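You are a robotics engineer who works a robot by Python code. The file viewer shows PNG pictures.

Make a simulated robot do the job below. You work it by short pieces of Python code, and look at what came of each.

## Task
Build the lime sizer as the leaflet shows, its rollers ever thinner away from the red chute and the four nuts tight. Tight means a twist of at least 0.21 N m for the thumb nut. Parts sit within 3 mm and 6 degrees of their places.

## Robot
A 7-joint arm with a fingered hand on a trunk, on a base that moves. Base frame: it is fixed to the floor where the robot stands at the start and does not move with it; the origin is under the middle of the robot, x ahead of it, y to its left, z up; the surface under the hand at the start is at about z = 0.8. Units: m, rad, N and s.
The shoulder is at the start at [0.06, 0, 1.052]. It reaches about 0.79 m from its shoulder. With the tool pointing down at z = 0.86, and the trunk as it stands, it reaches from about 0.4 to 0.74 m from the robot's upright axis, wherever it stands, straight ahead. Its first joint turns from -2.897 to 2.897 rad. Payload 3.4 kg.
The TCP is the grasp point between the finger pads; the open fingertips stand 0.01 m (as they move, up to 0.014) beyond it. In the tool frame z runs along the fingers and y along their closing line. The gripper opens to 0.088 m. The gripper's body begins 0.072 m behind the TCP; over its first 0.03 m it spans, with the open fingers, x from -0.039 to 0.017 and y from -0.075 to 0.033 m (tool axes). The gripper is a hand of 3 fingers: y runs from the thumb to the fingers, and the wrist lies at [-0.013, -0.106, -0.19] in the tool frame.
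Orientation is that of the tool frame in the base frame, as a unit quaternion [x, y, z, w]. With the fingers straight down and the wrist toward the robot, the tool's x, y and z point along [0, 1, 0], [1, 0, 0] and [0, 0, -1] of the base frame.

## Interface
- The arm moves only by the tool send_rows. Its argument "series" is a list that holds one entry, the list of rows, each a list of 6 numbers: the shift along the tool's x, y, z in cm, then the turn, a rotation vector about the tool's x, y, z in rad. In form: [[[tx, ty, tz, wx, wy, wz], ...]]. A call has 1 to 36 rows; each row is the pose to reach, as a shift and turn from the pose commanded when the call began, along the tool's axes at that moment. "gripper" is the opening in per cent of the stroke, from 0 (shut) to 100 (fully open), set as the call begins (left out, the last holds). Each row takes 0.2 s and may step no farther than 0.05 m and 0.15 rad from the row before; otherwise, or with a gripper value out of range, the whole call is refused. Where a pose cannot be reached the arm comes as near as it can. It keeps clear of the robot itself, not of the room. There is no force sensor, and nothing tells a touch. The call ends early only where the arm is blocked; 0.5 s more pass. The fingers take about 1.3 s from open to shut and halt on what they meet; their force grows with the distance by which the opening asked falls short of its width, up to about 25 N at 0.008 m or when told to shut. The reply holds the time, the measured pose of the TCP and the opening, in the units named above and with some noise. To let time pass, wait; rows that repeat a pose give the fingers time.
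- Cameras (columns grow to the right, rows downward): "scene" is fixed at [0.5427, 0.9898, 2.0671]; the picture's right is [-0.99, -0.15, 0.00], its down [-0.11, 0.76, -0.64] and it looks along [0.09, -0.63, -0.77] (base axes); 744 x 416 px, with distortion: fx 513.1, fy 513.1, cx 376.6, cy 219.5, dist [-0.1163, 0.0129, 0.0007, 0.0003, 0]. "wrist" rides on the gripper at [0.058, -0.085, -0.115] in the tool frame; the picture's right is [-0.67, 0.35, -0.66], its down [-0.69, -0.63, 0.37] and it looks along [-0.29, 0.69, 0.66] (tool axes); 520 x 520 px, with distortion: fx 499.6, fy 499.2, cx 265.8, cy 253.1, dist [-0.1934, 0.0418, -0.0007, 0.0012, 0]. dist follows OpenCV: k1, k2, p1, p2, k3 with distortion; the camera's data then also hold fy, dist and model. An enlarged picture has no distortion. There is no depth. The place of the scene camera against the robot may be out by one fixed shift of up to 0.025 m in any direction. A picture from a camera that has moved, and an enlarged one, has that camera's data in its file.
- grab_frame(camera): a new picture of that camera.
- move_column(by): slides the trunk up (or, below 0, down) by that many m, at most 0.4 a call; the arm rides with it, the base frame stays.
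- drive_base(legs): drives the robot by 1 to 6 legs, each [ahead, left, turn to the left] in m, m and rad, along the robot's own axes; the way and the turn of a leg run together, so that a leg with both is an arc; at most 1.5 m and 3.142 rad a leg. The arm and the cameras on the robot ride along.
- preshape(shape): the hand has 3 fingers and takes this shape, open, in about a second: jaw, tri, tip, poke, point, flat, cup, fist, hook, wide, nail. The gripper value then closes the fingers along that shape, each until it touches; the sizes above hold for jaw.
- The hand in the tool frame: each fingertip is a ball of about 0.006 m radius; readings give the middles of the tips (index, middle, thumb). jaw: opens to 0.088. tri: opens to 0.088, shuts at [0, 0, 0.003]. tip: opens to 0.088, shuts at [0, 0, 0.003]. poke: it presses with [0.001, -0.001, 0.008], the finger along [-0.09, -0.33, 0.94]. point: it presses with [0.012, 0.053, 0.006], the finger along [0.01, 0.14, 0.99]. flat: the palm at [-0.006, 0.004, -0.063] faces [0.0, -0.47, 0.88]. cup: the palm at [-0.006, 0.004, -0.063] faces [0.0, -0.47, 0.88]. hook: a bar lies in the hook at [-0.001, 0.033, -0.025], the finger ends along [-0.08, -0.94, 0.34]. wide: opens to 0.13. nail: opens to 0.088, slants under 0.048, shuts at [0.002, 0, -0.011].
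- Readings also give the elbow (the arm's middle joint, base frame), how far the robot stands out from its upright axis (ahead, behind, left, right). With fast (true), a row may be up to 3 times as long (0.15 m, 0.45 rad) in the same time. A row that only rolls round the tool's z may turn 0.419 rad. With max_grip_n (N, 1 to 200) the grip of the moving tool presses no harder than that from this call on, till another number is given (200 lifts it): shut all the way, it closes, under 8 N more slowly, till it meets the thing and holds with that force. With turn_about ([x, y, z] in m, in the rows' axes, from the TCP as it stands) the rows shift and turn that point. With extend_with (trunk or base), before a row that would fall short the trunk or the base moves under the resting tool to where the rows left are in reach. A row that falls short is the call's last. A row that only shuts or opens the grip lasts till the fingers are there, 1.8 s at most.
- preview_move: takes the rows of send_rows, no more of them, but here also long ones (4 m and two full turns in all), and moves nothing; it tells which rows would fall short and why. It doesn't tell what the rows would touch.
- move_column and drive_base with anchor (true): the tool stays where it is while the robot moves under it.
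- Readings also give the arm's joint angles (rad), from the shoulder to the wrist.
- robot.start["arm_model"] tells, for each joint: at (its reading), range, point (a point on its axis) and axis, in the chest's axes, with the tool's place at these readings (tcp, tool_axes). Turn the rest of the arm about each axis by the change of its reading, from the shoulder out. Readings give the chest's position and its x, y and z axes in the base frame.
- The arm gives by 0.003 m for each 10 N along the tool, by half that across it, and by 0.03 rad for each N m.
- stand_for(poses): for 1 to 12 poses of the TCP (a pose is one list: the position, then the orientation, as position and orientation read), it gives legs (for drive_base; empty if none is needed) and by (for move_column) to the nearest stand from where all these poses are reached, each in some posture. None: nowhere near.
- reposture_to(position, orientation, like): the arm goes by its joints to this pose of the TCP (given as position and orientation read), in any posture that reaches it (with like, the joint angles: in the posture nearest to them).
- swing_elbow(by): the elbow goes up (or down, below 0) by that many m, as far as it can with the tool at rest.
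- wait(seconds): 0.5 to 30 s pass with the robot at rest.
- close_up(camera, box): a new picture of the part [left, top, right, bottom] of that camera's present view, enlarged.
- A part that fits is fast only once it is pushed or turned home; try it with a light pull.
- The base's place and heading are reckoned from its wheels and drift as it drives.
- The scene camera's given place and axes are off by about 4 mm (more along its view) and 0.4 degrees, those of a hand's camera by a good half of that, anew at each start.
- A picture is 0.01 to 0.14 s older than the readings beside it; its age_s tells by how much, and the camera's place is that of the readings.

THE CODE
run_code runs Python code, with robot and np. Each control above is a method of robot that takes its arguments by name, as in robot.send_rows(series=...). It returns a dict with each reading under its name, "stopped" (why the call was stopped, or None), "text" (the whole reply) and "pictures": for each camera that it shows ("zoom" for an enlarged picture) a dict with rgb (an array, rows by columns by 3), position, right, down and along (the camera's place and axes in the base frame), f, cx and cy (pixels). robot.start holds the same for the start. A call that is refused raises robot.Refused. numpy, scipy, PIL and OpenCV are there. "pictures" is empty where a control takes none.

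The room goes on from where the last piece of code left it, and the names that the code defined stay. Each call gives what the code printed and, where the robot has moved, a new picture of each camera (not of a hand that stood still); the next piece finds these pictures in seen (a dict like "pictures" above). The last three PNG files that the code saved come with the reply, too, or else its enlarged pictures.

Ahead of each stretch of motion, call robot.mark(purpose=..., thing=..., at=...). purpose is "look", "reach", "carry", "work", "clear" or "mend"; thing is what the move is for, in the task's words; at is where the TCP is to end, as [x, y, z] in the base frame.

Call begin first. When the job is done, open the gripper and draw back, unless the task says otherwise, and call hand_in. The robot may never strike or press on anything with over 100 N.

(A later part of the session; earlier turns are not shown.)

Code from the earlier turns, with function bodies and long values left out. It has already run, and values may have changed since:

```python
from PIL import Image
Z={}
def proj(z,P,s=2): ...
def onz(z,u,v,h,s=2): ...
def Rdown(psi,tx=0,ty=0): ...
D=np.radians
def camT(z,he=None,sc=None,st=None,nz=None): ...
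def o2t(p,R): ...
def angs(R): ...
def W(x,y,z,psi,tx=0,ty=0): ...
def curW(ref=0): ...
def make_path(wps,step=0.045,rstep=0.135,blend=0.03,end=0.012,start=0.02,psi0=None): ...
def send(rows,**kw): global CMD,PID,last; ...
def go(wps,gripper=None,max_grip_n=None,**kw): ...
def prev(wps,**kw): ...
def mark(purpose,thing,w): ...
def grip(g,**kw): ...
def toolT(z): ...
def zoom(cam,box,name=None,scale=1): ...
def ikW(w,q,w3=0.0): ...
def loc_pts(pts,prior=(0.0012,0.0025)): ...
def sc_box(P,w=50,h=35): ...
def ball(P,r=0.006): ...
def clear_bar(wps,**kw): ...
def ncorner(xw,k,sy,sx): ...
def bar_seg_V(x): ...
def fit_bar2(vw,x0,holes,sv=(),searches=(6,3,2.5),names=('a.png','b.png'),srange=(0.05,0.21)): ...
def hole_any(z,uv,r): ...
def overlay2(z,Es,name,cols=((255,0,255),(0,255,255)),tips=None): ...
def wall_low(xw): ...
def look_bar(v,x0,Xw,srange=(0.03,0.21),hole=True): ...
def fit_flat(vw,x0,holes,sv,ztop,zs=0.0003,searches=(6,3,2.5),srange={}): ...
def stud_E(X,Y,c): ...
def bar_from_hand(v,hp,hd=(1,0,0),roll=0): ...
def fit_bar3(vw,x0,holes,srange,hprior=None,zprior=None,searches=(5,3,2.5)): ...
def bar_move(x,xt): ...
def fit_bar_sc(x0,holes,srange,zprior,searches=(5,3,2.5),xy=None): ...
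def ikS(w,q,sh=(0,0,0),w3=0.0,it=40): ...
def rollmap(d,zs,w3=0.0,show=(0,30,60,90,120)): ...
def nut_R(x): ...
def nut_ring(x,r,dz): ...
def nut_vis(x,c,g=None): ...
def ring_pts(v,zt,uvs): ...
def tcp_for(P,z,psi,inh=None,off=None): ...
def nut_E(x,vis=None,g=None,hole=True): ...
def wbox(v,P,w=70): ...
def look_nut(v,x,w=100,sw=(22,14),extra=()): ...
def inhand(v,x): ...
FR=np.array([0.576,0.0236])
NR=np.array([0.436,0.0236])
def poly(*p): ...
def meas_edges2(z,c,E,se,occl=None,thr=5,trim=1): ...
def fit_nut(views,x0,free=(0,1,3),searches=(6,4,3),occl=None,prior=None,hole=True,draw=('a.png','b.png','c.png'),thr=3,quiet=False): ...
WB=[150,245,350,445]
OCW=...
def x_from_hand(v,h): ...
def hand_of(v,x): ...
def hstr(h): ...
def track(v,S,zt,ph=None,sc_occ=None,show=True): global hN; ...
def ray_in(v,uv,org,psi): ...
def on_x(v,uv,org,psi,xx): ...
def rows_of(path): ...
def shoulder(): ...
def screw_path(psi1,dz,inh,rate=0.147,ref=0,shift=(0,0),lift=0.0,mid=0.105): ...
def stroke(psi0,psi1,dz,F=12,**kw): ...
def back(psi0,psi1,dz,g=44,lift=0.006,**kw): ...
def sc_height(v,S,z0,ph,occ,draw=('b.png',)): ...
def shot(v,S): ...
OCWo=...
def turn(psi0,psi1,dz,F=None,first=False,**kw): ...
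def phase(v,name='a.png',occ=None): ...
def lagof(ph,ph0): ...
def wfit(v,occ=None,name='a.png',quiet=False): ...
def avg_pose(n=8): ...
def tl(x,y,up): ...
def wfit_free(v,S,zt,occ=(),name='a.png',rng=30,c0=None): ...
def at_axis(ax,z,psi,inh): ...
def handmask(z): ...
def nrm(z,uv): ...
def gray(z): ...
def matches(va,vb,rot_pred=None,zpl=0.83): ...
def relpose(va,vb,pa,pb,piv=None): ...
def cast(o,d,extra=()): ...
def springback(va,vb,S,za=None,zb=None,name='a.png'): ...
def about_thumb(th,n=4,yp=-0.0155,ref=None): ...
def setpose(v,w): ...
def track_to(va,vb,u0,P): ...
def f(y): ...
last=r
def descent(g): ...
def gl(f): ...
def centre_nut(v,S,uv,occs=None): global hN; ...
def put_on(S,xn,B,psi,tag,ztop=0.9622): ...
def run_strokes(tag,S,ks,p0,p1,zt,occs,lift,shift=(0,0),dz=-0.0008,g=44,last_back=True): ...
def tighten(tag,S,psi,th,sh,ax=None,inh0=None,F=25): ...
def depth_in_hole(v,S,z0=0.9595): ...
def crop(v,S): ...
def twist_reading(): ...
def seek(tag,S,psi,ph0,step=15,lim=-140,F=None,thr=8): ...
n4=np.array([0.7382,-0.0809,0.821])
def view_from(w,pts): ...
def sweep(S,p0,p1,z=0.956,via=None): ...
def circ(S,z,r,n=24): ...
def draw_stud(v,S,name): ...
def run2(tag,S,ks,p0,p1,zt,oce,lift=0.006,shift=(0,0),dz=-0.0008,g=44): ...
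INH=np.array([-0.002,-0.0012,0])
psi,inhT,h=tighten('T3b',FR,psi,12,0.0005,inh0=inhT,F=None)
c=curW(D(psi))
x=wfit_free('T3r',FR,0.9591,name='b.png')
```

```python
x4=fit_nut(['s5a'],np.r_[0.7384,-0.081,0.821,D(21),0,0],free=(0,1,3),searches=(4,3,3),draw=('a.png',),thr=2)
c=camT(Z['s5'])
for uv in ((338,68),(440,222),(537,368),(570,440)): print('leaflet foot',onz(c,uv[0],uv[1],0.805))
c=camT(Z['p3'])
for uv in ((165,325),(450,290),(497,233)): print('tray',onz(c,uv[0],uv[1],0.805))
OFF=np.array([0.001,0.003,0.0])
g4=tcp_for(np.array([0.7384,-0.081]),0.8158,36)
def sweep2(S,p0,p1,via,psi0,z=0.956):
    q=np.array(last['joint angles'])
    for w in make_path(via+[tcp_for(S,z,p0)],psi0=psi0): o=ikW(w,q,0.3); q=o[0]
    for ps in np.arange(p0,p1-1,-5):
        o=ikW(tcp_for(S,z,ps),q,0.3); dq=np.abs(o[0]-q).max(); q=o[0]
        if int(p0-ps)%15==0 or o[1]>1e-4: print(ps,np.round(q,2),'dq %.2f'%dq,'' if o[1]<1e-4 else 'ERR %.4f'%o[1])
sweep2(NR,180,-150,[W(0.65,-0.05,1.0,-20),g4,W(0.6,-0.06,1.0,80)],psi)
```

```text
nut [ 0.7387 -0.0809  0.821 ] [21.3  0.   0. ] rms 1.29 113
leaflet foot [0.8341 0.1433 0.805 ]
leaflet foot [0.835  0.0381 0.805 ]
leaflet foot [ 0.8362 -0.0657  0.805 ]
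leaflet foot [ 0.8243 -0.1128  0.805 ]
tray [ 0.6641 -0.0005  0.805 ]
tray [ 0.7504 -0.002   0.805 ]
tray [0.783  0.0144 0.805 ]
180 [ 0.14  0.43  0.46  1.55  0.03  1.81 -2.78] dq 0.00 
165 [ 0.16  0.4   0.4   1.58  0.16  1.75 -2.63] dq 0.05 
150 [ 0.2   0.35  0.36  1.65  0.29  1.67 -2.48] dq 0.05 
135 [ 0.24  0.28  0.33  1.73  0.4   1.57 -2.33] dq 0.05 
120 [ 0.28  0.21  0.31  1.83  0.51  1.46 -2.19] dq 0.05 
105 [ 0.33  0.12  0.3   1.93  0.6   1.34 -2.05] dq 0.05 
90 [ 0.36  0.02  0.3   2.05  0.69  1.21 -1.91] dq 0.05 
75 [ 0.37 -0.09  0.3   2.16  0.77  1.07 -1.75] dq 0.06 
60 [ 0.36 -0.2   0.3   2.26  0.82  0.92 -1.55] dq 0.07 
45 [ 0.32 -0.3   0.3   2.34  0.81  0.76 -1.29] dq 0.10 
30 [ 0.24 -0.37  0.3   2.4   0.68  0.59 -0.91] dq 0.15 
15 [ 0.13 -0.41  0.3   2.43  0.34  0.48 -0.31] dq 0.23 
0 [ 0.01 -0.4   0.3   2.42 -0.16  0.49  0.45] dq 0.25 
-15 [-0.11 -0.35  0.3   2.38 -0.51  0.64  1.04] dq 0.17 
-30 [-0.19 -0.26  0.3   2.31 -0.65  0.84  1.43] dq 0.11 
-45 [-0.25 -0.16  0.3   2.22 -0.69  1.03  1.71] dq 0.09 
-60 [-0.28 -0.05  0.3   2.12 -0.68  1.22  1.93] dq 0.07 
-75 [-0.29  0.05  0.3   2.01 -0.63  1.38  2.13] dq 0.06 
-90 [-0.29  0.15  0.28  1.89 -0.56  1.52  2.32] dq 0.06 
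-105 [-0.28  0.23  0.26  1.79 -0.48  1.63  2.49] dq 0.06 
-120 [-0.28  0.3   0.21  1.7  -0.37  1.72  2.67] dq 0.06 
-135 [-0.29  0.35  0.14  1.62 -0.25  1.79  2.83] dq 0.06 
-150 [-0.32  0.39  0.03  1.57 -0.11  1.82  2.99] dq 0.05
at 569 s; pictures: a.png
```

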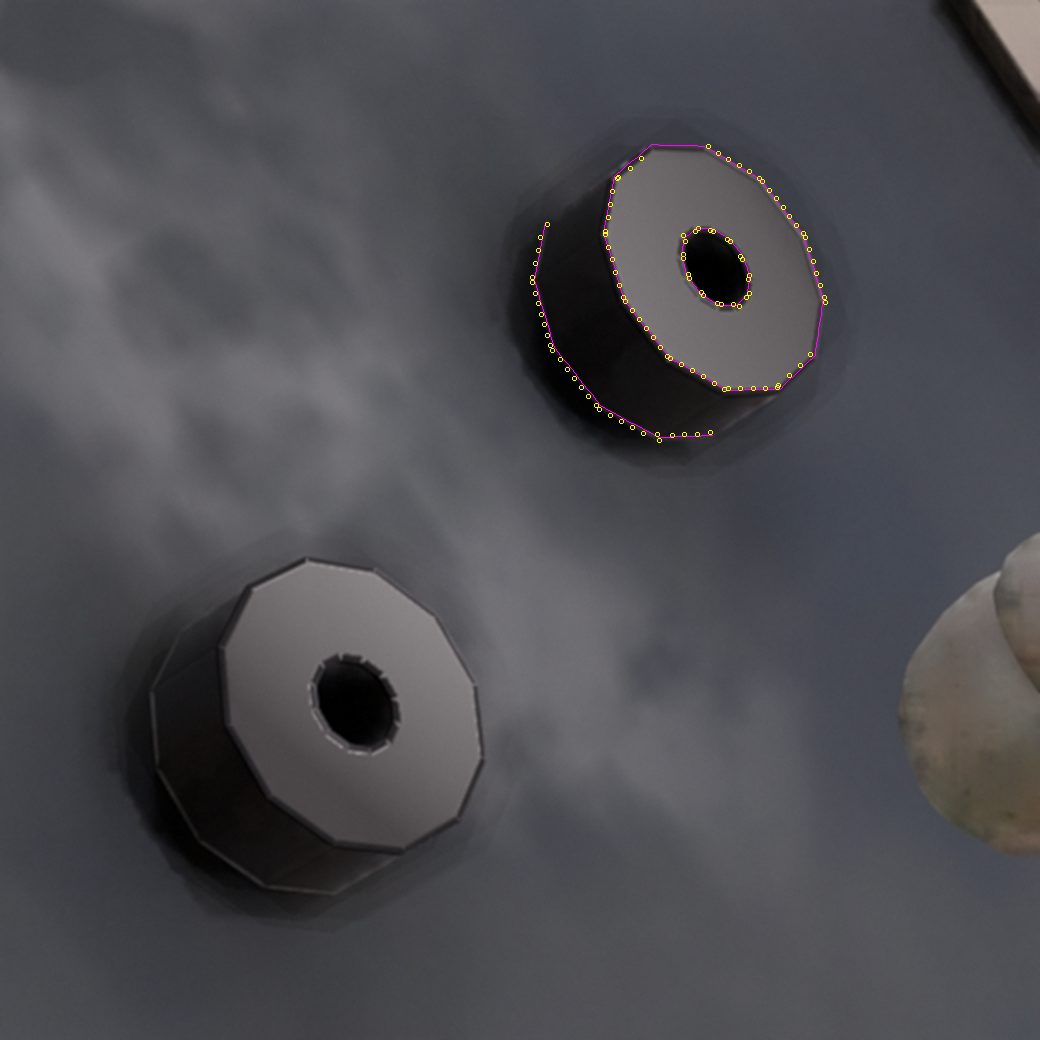

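```python
OFF=np.array([0.0022,0.0032,-0.0004])
g4=tcp_for(np.array([0.7385,-0.081]),0.8158,36.3); c=curW(D(psi))
wps=[c+W(0,0,0.04,0),W(0.66,-0.04,0.98,-28),g4+W(-0.002,0,0.09,-3),g4+W(0,0,0.05,0)]
path=make_path(wps,psi0=psi,blend=[0.015,0.05,0.03],end=0.022)+descent(g4); rows=rows_of(path)
t=robot.preview_move(series=[rows])['text']; print(len(rows),t); assert 'every row' in t
mark('reach','fourth thumb nut',g4)
r=send(rows); assert not r['stopped']
Z['p4']=zoom('wrist',WB); x=wfit_free('p4',n4[:2],0.821,occ=OCWo,name='a.png'); h=hand_of('p4',x); print(hstr(h))
if np.linalg.norm(h[0][:2]-INH[:2])<0.0035:
    r=grip(0,max_grip_n=12); print(r['fingertips'])
    Z['g4']=zoom('wrist',WB); x=wfit_free('g4',n4[:2],0.821,occ=OCW,name='a.png'); h=hand_of('g4',x); print(hstr(h))
```

```text
25 every row is in reach
fingertips at the last pose, as now bent (base frame): [[0.656, -0.377, 0.813], [0.659, -0.392, 0.814], [0.595, -0.394, 0.815]]
t 575.3 stopped None meas [ 0.7373 -0.0806  0.8185] [36.61 -0.41  0.04] cmd [ 0.7361 -0.0819  0.8162] [36.3  0.   0. ] gap 0.0494 q [0.3, 1.114, 0.295, 0.855, 0.305, 0.761, -1.025] trunk 0.115
cam in tool [ 0.0596 -0.0849 -0.1151] [ 0.0005  0.0007 -0.0012]
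p4 [ 0.7392 -0.0811  0.8223] world phase mod 30 21.6 score 0.079
in hand [-2.6 -0.2 -3.6] axis [-0.   0.4] phase 105.1
t 577.2 stopped None meas [ 0.7373 -0.0807  0.8184] [36.54 -0.25  0.06] cmd [ 0.7361 -0.0819  0.8162] [36.3  0.   0. ] gap 0.0204 q [0.3, 1.114, 0.295, 0.855, 0.305, 0.761, -1.025] trunk 0.115
[[0.0049, 0.0151, 0.0036], [-0.0087, 0.0161, 0.0042], [0.0002, -0.0197, 0.0034]]
cam in tool [ 0.0596 -0.0852 -0.1148] [ 0.003   0.0021 -0.0013]
g4 [ 0.7387 -0.0823  0.8215] world phase mod 30 22.1 score 0.079
in hand [-3.2 -1.3 -3. ] axis [-0.   0.4] phase 104.5
at 577 s; pictures: scene, wrist, a.png
```

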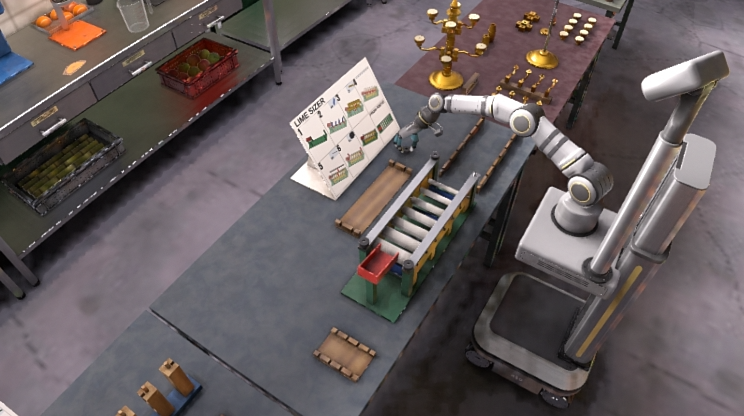

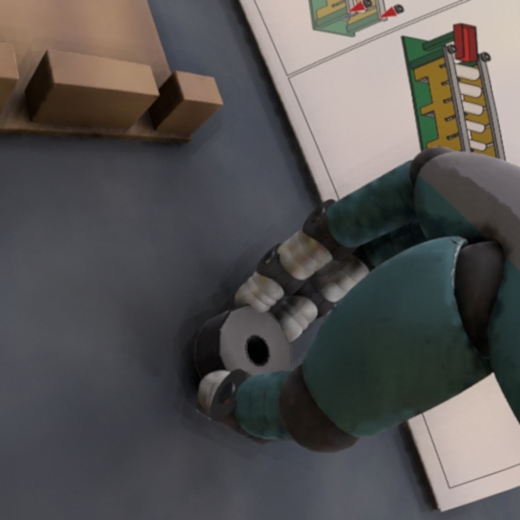

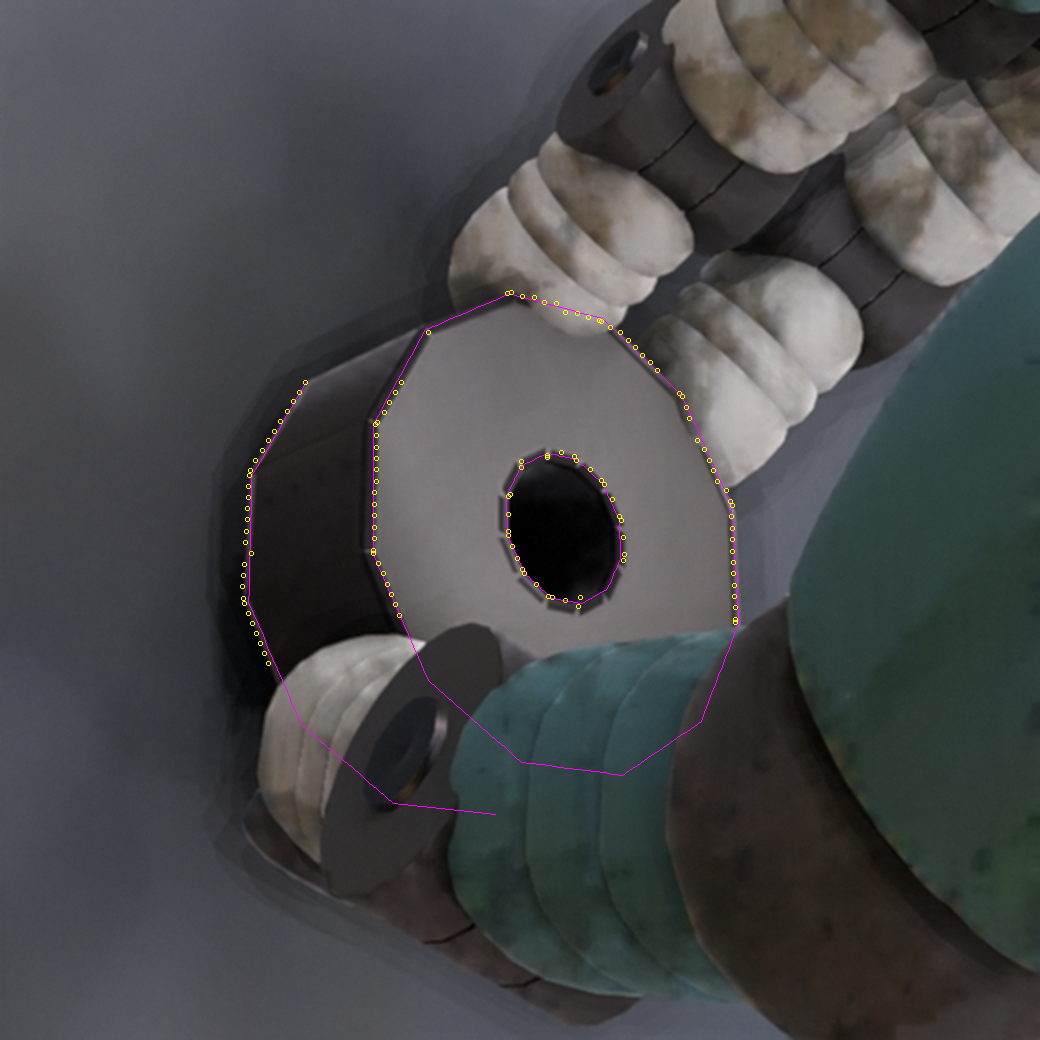

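```python
hN=h; P0n,P1n=150,-105
OFF=np.array([0.0,0.0028,0.0005]); inh=np.r_[-0.0028,-0.0018,0]
tg=tcp_for(NR,0.991,P0n,inh=inh); c=curW(D(36))
wps=[c+W(0,0,0.05,0),W(0.63,-0.065,1.0,75),tg+W(0,0,0.008,-3),tg]
prev(wps,blend=[0.03,0.06,0.012],start=0.012,end=0.008)
mark('carry','fourth thumb nut',tcp_for(NR,0.959,P0n,inh=inh))
r=go(wps,blend=[0.03,0.06,0.012],start=0.012,end=0.008); print(r['fingertips'])
v='c4'; Z[v]=zoom('wrist',[0,0,520,520]); Z[v+'w']=zoom('wrist',WB); Z[v+'y']=zoom('wrist',[140,340,230,430]); Z[v+'s']=zoom('scene',sc_box(np.r_[NR,0.972],24,15))
draw_stud(v+'y',NR,'a.png'); Image.fromarray(Z[v+'s']['rgb']).save('b.png')
```

```text
20 rows: every row is in reach
fingertips at the last pose, as now bent (base frame): [[0.382, -0.159, 0.987], [0.393, -0.15, 0.987], [0.406, -0.185, 0.988]]
20 rows
t 581.6 stopped None meas [0.4342 0.0192 0.9908] [150.42   0.33   0.1 ] cmd [0.433  0.0193 0.9905] [150.   0.   0.] gap 0.0217 q [0.527, 0.398, 0.796, 1.564, 0.18, 1.744, -2.323] trunk 0.115
[[0.0049, 0.0151, 0.0036], [-0.0092, 0.0162, 0.0029], [-0.0003, -0.0201, 0.0013]]
cam in tool [ 0.0581 -0.0842 -0.1157] [-0.0002  0.0016 -0.0019]
c4y [[589.609  401.9044]]
at 582 s; pictures: scene, wrist, a.png, b.png
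```

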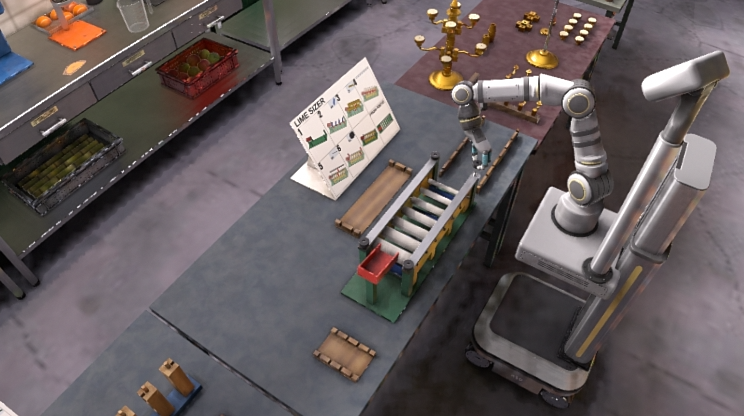

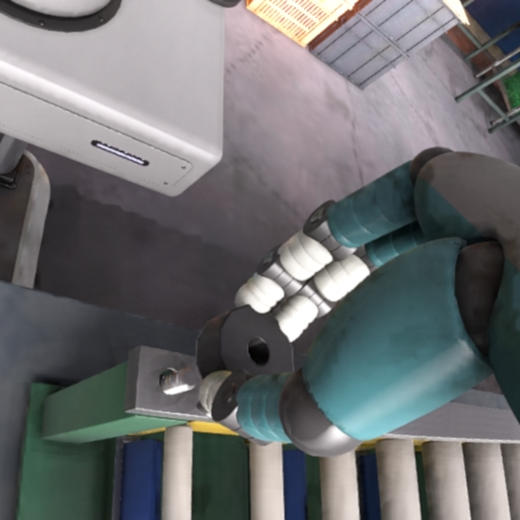

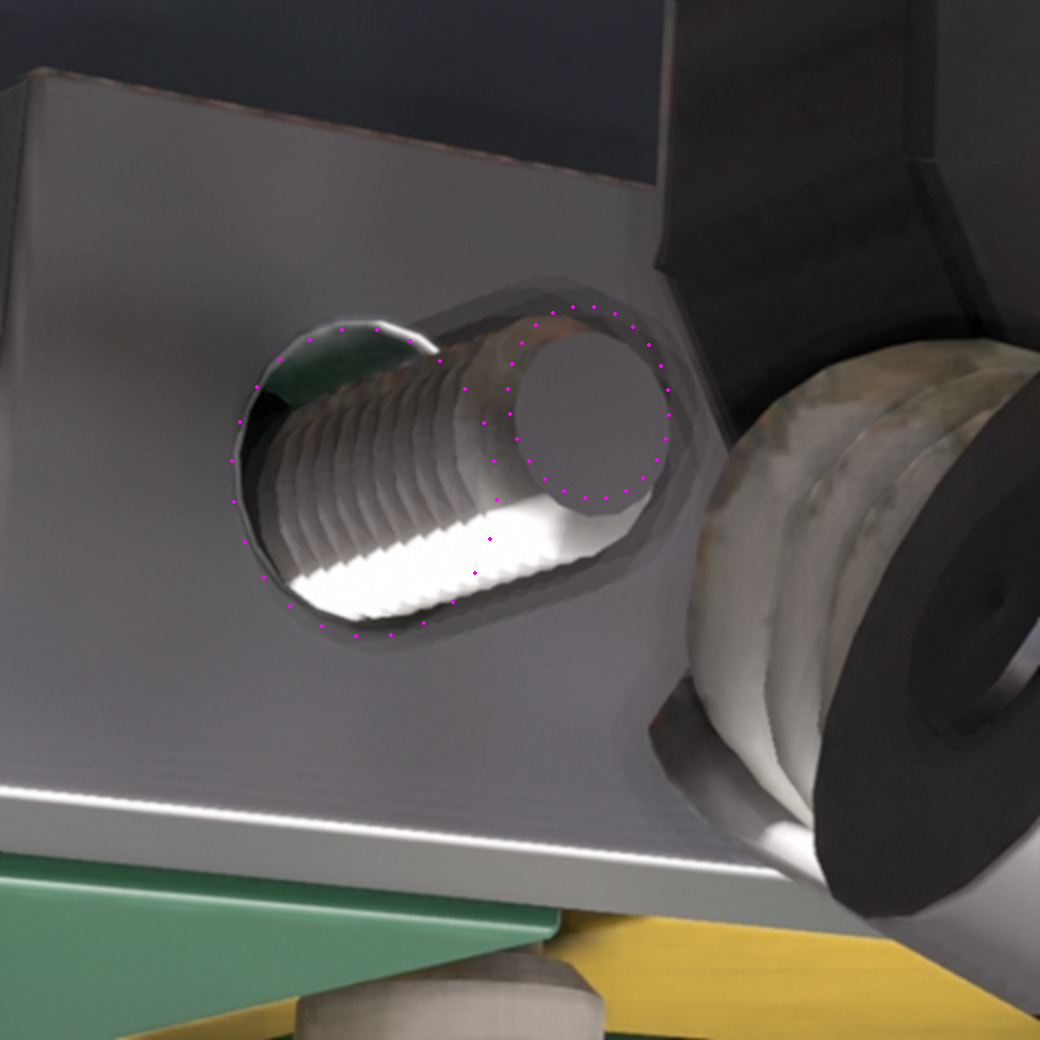

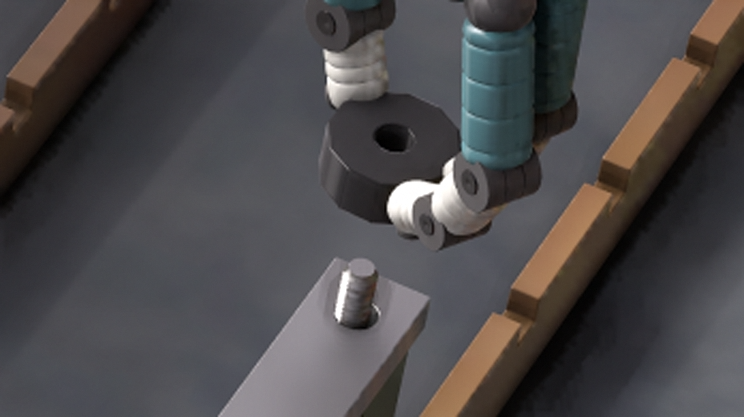

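```python
loc_pts([('c4y',np.r_[NR,0.956],np.array([593.,423]))])
cs=camT(Z[v+'s']); print('stud in scene',proj(cs,np.r_[NR,0.956],1), hole_any(Z[v+'s'],(724,537),(26,17)))
x=wfit(v+'w',name='a.png'); print('wrist only',x[:3])
oc4=[np.array([(385,240),(385,190),(410,176),(440,174),(456,150),(456,0),(600,0),(600,260)],np.float32),np.array([(315,0),(395,0),(392,92),(350,104),(325,112)],np.float32)]
x=fit_nut([v+'w',v+'s'],x,free=range(6),occl={v+'w':OCW,v+'s':oc4},searches=(8,5,3,3),prior=[0.001,0.001,0.001,0.3,0.03,0.03],draw=('a.png','b.png'))
print(x[:3],hstr(hand_of(v,x))); B=x[:3]-nut_R(x)[:,2]*0.017; p,R=toolT(Z[v]); print('bottom',B,'minus stud',B[:2]-NR,'tool-cmd',p-curW(angs(R)[0])[:3])
```

```text
nz [-0.0007 -0.0002  0.     -0.      0.0001  0.    ] res [-0. -0.]
stud in scene [[360.3811 266.7442]] [722.1968 535.5212]
c4w in hand [-3.9 -1.2 -2.7] axis [-0.  -0.3] phase 105.9 world phase mod 30 14.5 score 0.111
wrist only [0.435  0.0234 0.9945]
nut [0.435  0.0224 0.9956] [135.   -0.6  -1.8] rms 1.1 208
[0.435  0.0224 0.9956] in hand [-3.  -1.7 -3.9] axis [0.3 1.6] phase 105.5
bottom [0.4356 0.0222 0.9786] minus stud [-0.0004 -0.0014] tool-cmd [-0.001   0.0014  0.0012]
at 582 s; pictures: a.png, b.png
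```

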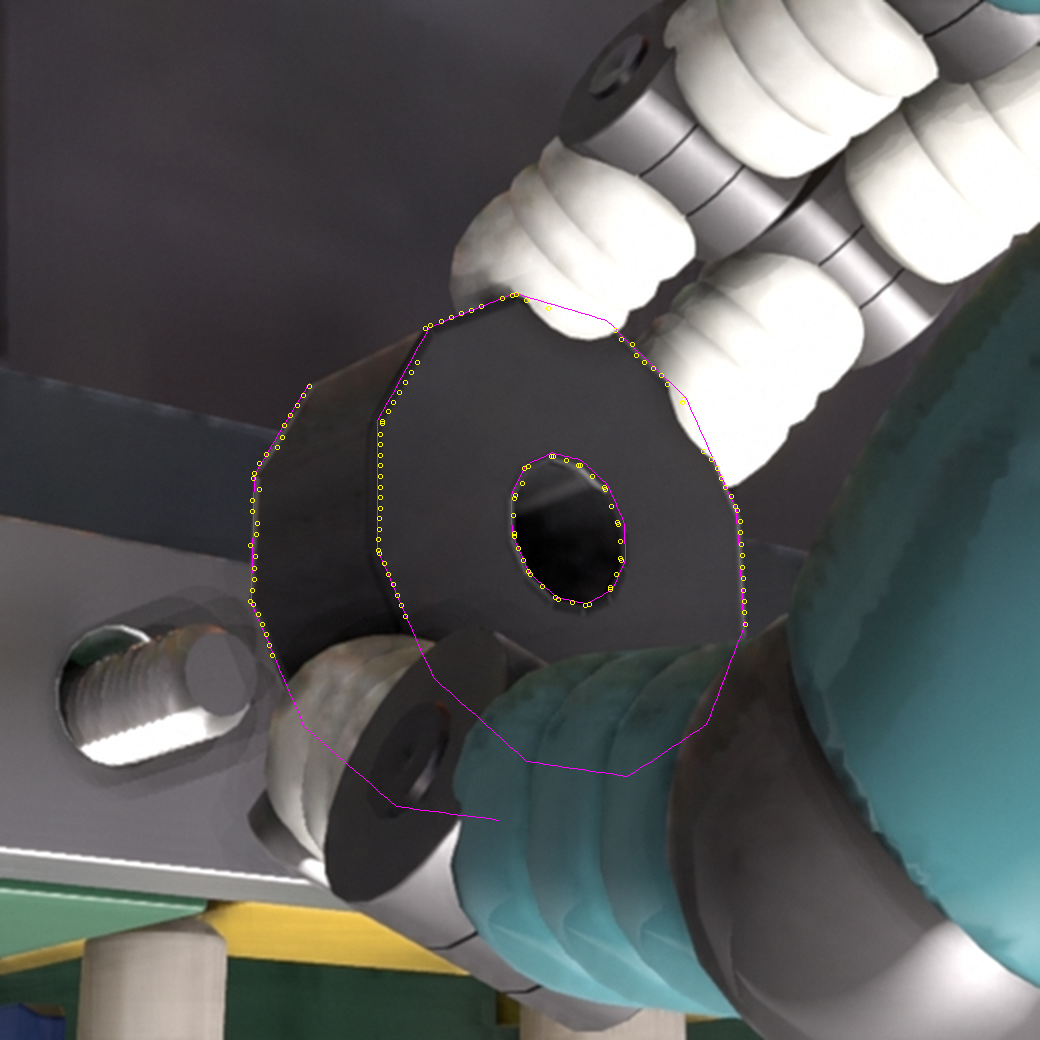

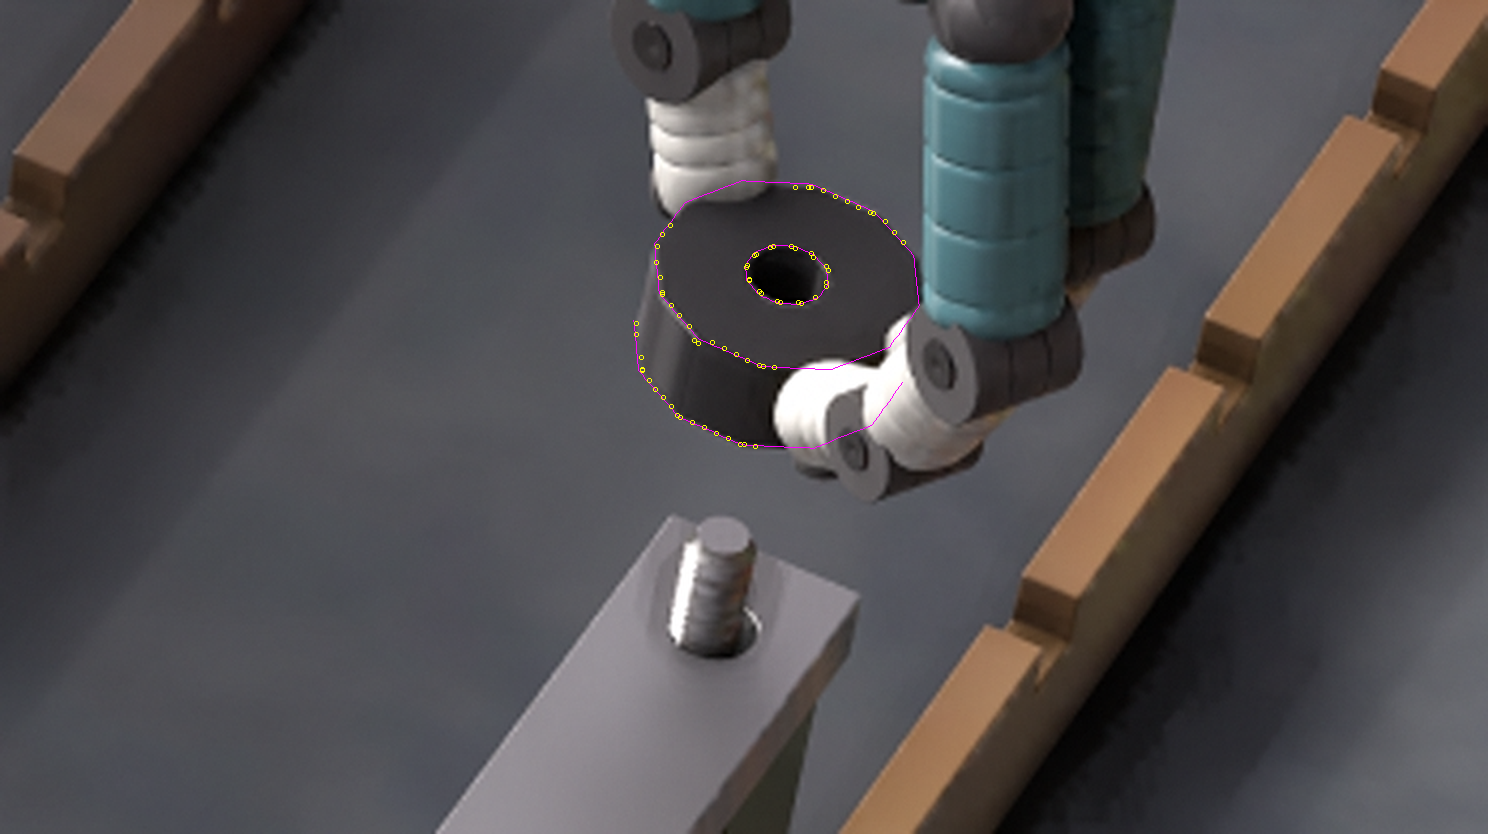

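```python
hN=hand_of(v,x); xn=x.copy(); B[:2]=[0.4354,0.0223]
x=put_on(NR,xn,B,P0n,'F4'); print(x, curW(D(P0n)))
if x is not False: Image.fromarray(Z['F4js']['rgb']).save('b.png')
```

```text
t 583.0 stopped None meas [0.4332 0.021  0.9647] [150.28   0.33   0.1 ] cmd [0.4336 0.0206 0.9644] [150.   0.   0.] gap 0.0218 q [0.517, 0.429, 0.785, 1.616, 0.157, 1.667, -2.337] trunk 0.115
cam in tool [ 0.0568 -0.0846 -0.115 ] [ 0.001   0.0012 -0.0027]
F4i in hand [-3.8 -1.3 -2.7] axis [-0.  -0.3] phase 106.5 world phase mod 30 13.9 score 0.111
moved in hand 1.5
False [0.4336 0.0206 0.9644 2.618  0.     0.    ]
at 583 s; pictures: scene, wrist, c.png
```

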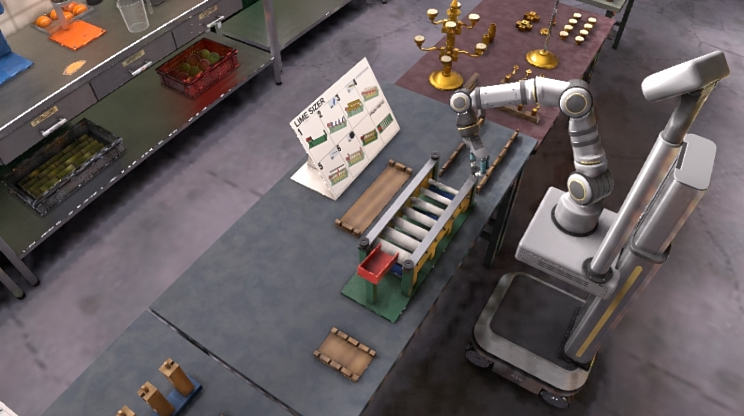

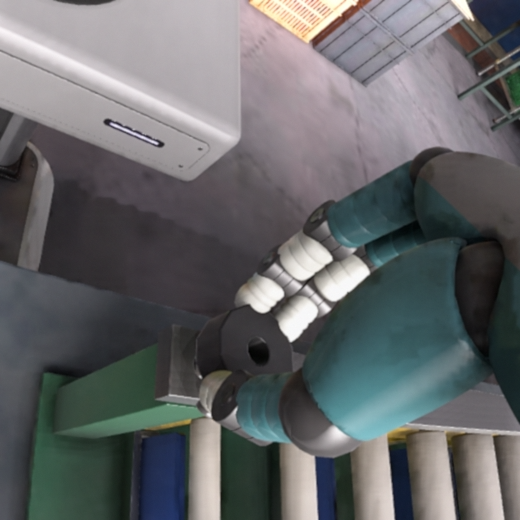

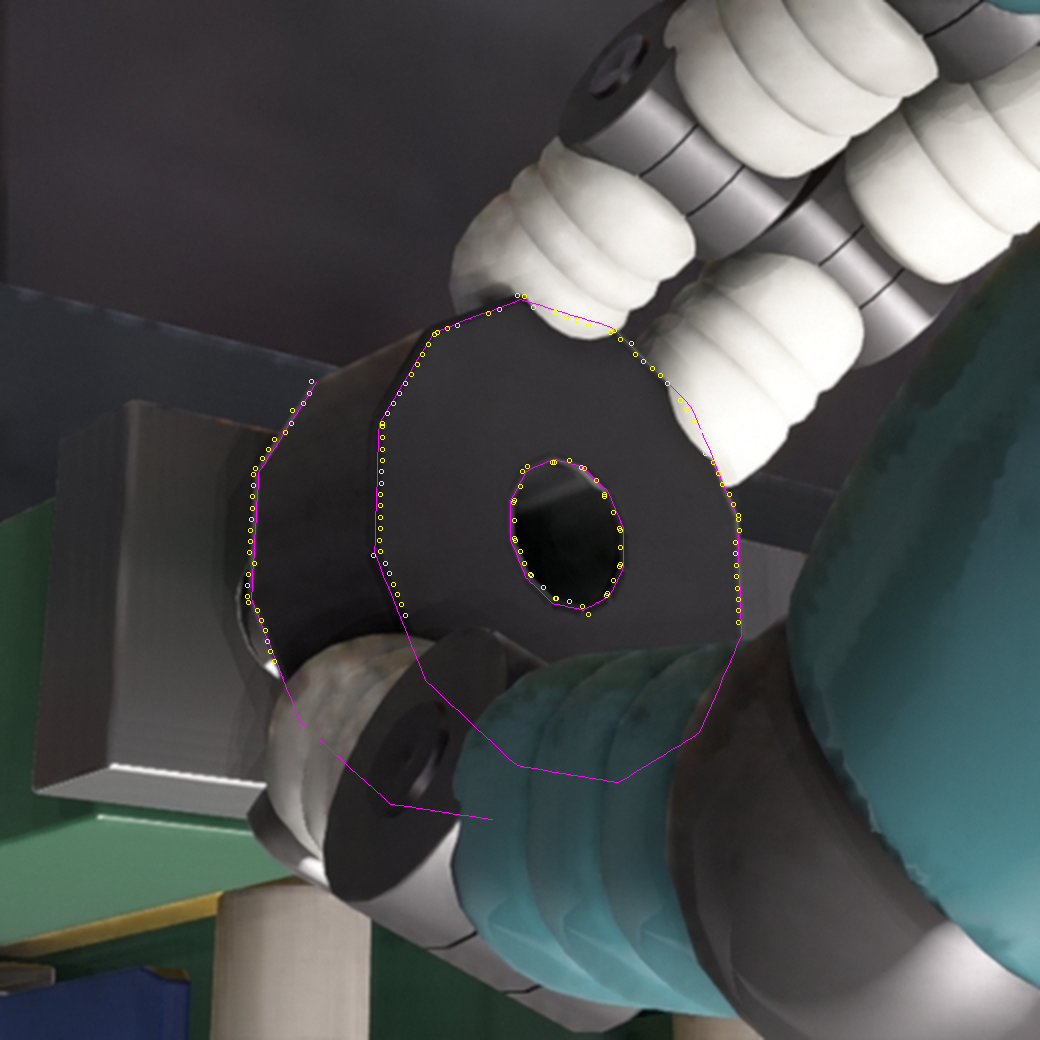

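```python
c=curW(D(P0n)); r=send(rows_of([c+W(0,0,-0.0073*t_,0) for t_ in (0.45,0.8,1)])); shot('F4j',NR); x=wfit('F4j'); h=hand_of('F4j',x)
xs=sc_height('F4js',NR,0.9625,np.degrees(x[3]),[np.array([(365,330),(365,270),(390,250),(425,240),(432,0),(600,0),(600,330)],np.float32),np.array([(290,0),(375,0),(372,185),(330,197),(300,205)],np.float32)],draw=('b.png',))
if abs(xs[2]-0.9627)<0.0012 and abs(h[0][2]+0.003)<0.0016:
    INH=np.array([-0.0026,-0.0016,0]); c=curW(D(P0n)); print('axis',c[:3]+Rdown(c[3])@INH)
    P=screw_path(P1n,-0.0009,INH,ref=P0n); rows=rows_of(P); t=robot.preview_move(series=[rows])['text']; print(len(rows),t); assert 'every row' in t
    mark('work','near right thumb nut',P[-1])
    r=send(rows); print(r['fingertips']); shot('F4e1',NR); x=wfit('F4e1',name='a.png'); print(x[:3]); Image.fromarray(Z['F4e1s']['rgb']).save('c.png')
```

```text
t 583.7 stopped None meas [0.4341 0.022  0.9583] [150.28   0.22   0.07] cmd [0.4336 0.0206 0.9571] [150.   0.   0.] gap 0.0224 q [0.517, 0.438, 0.782, 1.627, 0.152, 1.651, -2.34] trunk 0.115
cam in tool [ 0.0585 -0.0841 -0.115 ] [ 0.0002 -0.0009 -0.0028]
F4j in hand [-3.3 -1.8 -3.7] axis [-0.  -0.3] phase 106.9 world phase mod 30 13.6 score 0.115
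nut [0.4357 0.0236 0.963 ] [133.6   0.    0. ] rms 1.12 64
axis [0.4363 0.022  0.9571]
35 every row is in reach
fingertips at the last pose, as now bent (base frame): [[0.394, -0.184, 0.953], [0.382, -0.177, 0.953], [0.413, -0.156, 0.954]]
t 592.2 stopped None meas [0.4388 0.0213 0.9566] [-104.87    0.12    0.32] cmd [0.4384 0.0198 0.9562] [-105.    0.    0.] gap 0.0208 q [1.559, -0.712, 1.705, 1.772, 0.108, 1.525, 1.922] trunk 0.115
[[0.0047, 0.0146, 0.0039], [-0.0102, 0.0161, 0.0035], [-0.0001, -0.0203, 0.0017]]
cam in tool [ 0.0575 -0.0862 -0.1165] [ 0.0018  0.0016 -0.0019]
F4e1 in hand [-3.  -2.1 -4.3] axis [ 0.2 -0. ] phase 103.7 world phase mod 30 1.5 score 0.112
[0.4353 0.024  0.9627]
at 592 s; pictures: scene, wrist, b.png, a.png, c.png
```

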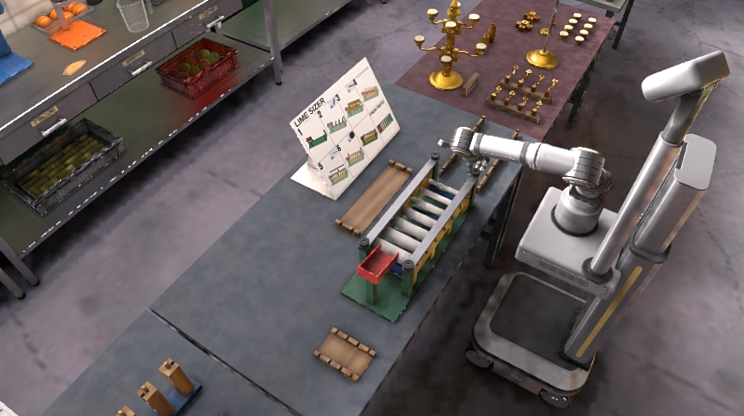

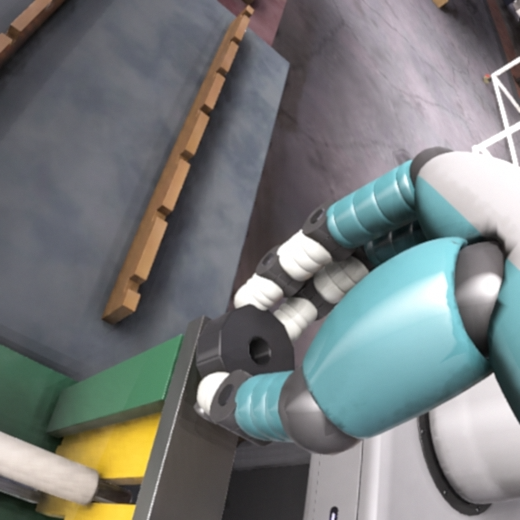

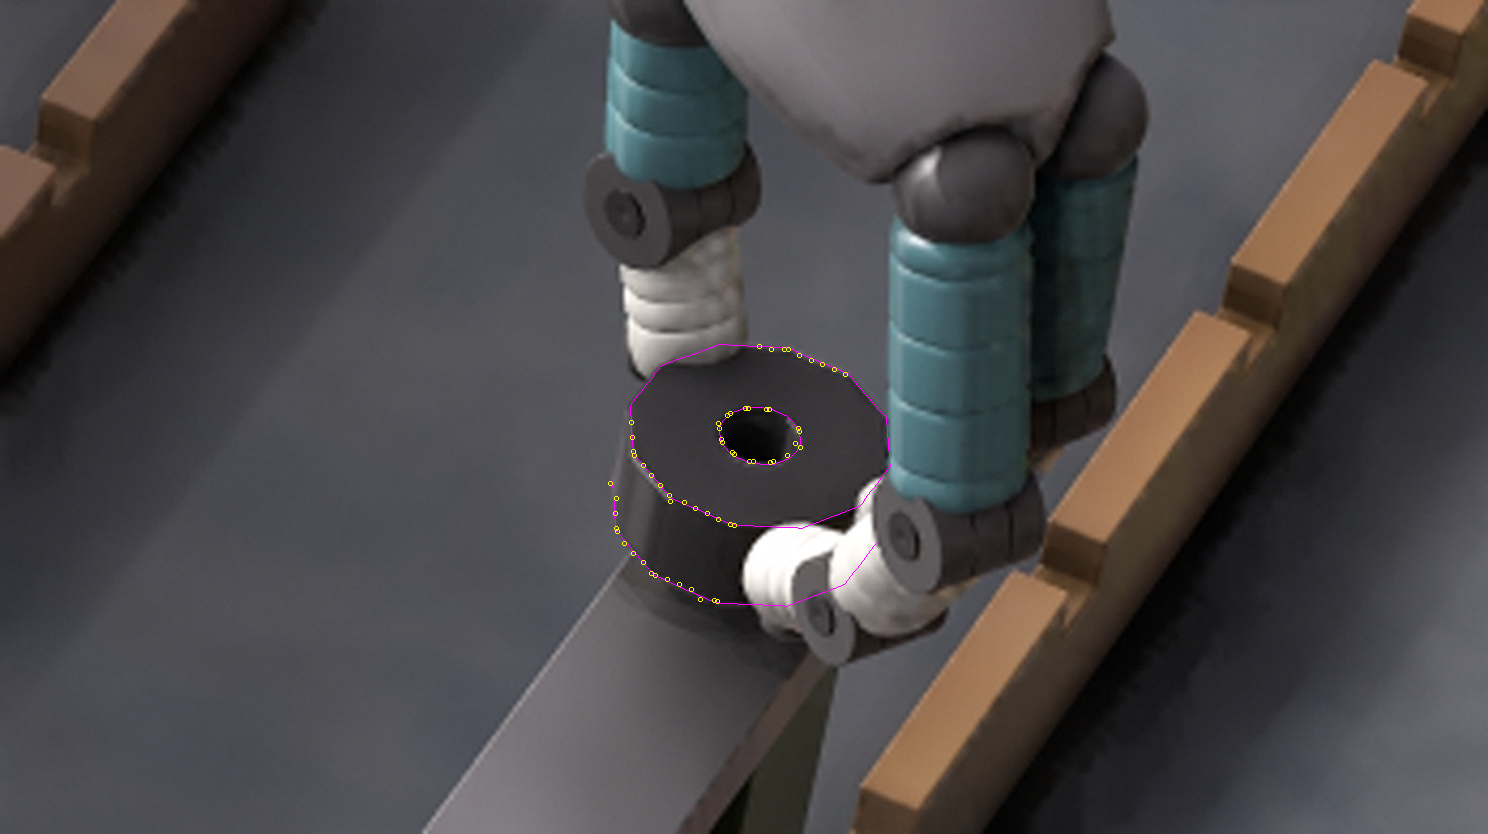

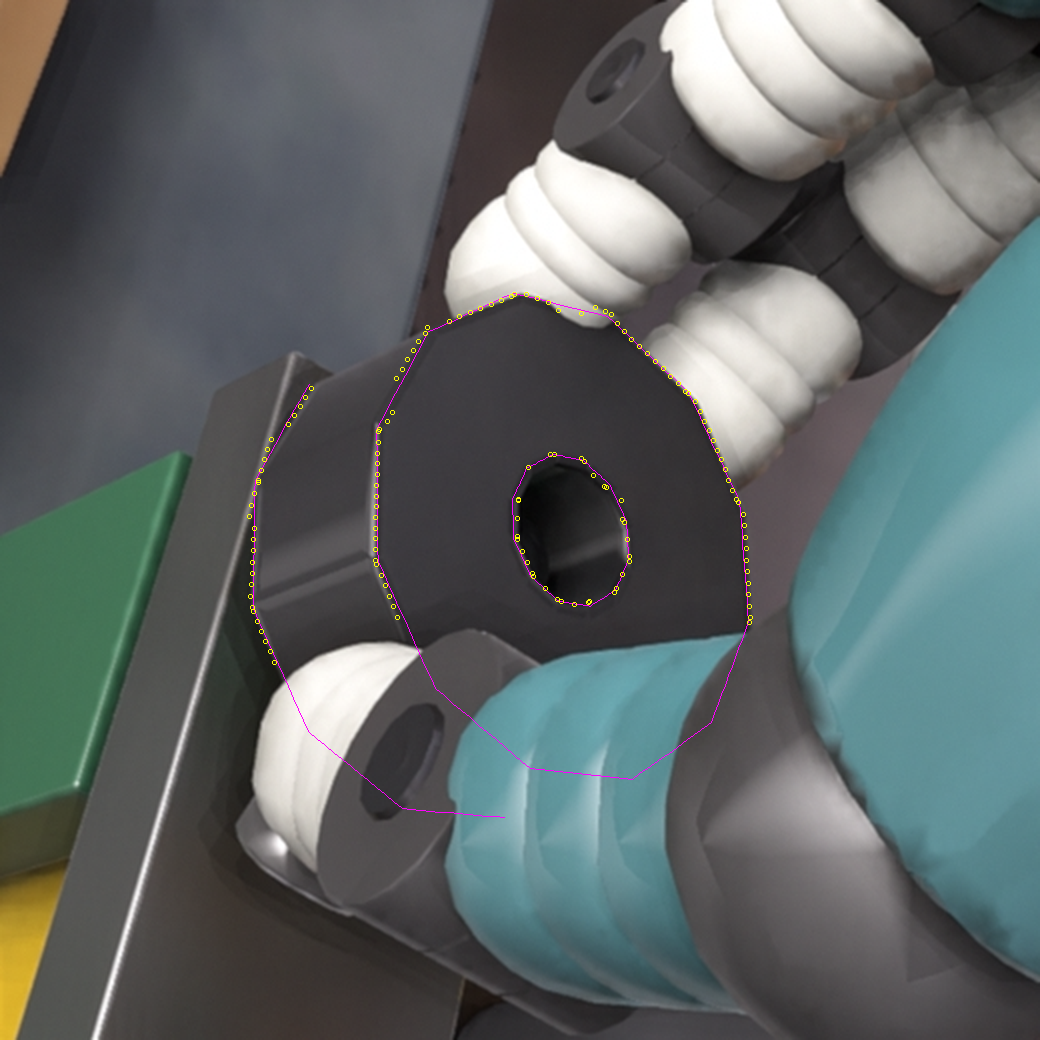

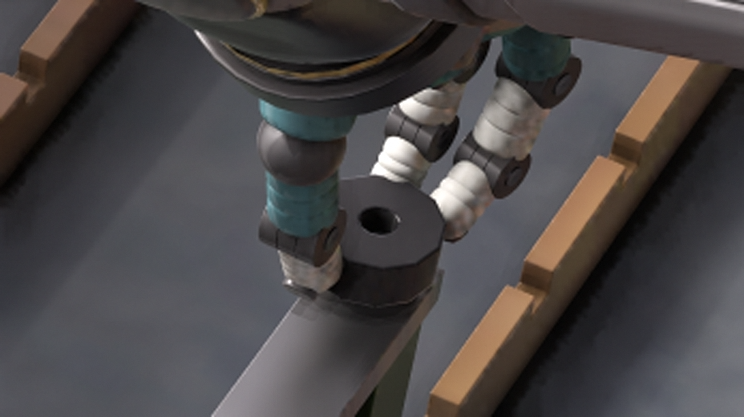

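```python
oce4=[np.array([(250,80),(352,80),(350,292),(275,300)],np.float32)]
xs=sc_height('F4e1s',NR,0.9621,np.degrees(x[3]),oce4,draw=('c.png',)); zt4=xs[2]; print('elbow',o2t(np.array(last['elbow']),np.eye(3))[0])
assert abs(zt4-0.9621)<0.0006
INH=np.array([-0.0022,-0.0014,0])
r=back(P1n,P0n,-0.001,lift=0.006,shift=(-0.0002,0.0004)); shot('F4b1',NR); x=wfit('F4b1',OCWo,name='a.png'); hN=hand_of('F4b1',x); print('elbow',o2t(np.array(last['elbow']),np.eye(3))[0])
zt=run2('F4',NR,[2,3],P0n,P1n,zt4,oce4,dz=-0.0009); print(zt)
```

```text
nut [0.4358 0.0236 0.962 ] [-119.1    0.     0. ] rms 1.37 83
elbow [0.1455 0.1024 1.1934]
t 601.0 stopped None meas [0.4358 0.0217 0.9549] [150.42   0.29  -0.15] cmd [0.4341 0.0209 0.9552] [150.   0.   0.] gap 0.0373 q [-0.51, 0.377, -0.496, 1.632, 0.492, 1.751, -2.67] trunk 0.115
cam in tool [ 0.0588 -0.0831 -0.1151] [-0.0016 -0.0003 -0.0014]
F4b1 in hand [-3.1 -0.8 -5.6] axis [-0.2 -0.4] phase 120.0 world phase mod 30 0.4 score 0.116
elbow [ 0.234  -0.0261  1.2326]
t 609.4 stopped None meas [0.4398 0.0213 0.9544] [-104.73   -0.21    0.44] cmd [0.4382 0.0202 0.9543] [-105.    0.    0.] gap 0.0206 q [1.574, -0.654, 1.765, 1.775, 0.054, 1.515, 1.976] trunk 0.115
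cam in tool [ 0.0575 -0.0852 -0.1154] [ 0.     -0.001  -0.0036]
F4e2 in hand [-3.4 -1.6 -6.1] axis [0.3 0.1] phase 118.4 world phase mod 30 17.0 score 0.112
lag 1.3 [[0.0053, 0.0142, 0.0027], [-0.0099, 0.0156, 0.0029], [0.0, -0.0188, 0.0019]] [0.27 0.36]
nut [0.4359 0.0236 0.9612] [-131.9    0.     0. ] rms 1.33 83
t 618.0 stopped None meas [0.4355 0.0221 0.956 ] [150.06   0.18  -0.18] cmd [0.4341 0.0209 0.9543] [150.   0.   0.] gap 0.0366 q [-0.564, 0.389, -0.567, 1.632, 0.515, 1.761, -2.688] trunk 0.115
cam in tool [ 0.0587 -0.0844 -0.113 ] [ 0.0016  0.0029 -0.004 ]
F4b2 in hand [-2.9 -1.5 -4.9] axis [-0.4 -0.1] phase 129.5 world phase mod 30 20.8 score 0.117
t 626.6 stopped None meas [0.4391 0.0207 0.9535] [-105.09    0.01    0.36] cmd [0.4382 0.0202 0.9534] [-105.    0.    0.] gap 0.0215 q [1.613, -0.581, 1.847, 1.775, -0.014, 1.513, 2.049] trunk 0.115
cam in tool [ 0.0581 -0.0855 -0.1148] [ 0.0021  0.0022 -0.0014]
F4e3 in hand [-3.9 -1.8 -5.5] axis [0.3 0.1] phase 126.2 world phase mod 30 8.8 score 0.110
lag 3.1 [[0.0063, 0.0131, 0.0028], [-0.0089, 0.0167, 0.003], [0.0005, -0.0194, 0.0018]] [-0.09 -0.16]
nut [0.4358 0.0236 0.9603] [-141.4    0.     0. ] rms 1.37 87
t 635.2 stopped None meas [0.436  0.0222 0.9539] [150.28   0.07  -0.22] cmd [0.4341 0.0209 0.9534] [150.   0.   0.] gap 0.0383 q [-0.651, 0.422, -0.682, 1.628, 0.552, 1.782, -2.724] trunk 0.115
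cam in tool [ 0.0577 -0.0837 -0.1148] [ 0.0022  0.0015 -0.0016]
F4b3 in hand [-2.2 -1.1 -5.2] axis [-0.3  0. ] phase 109.9 world phase mod 30 10.5 score 0.118
0.9602545882534868
at 635 s; pictures: scene, wrist, c.png, b.png, a.png
```

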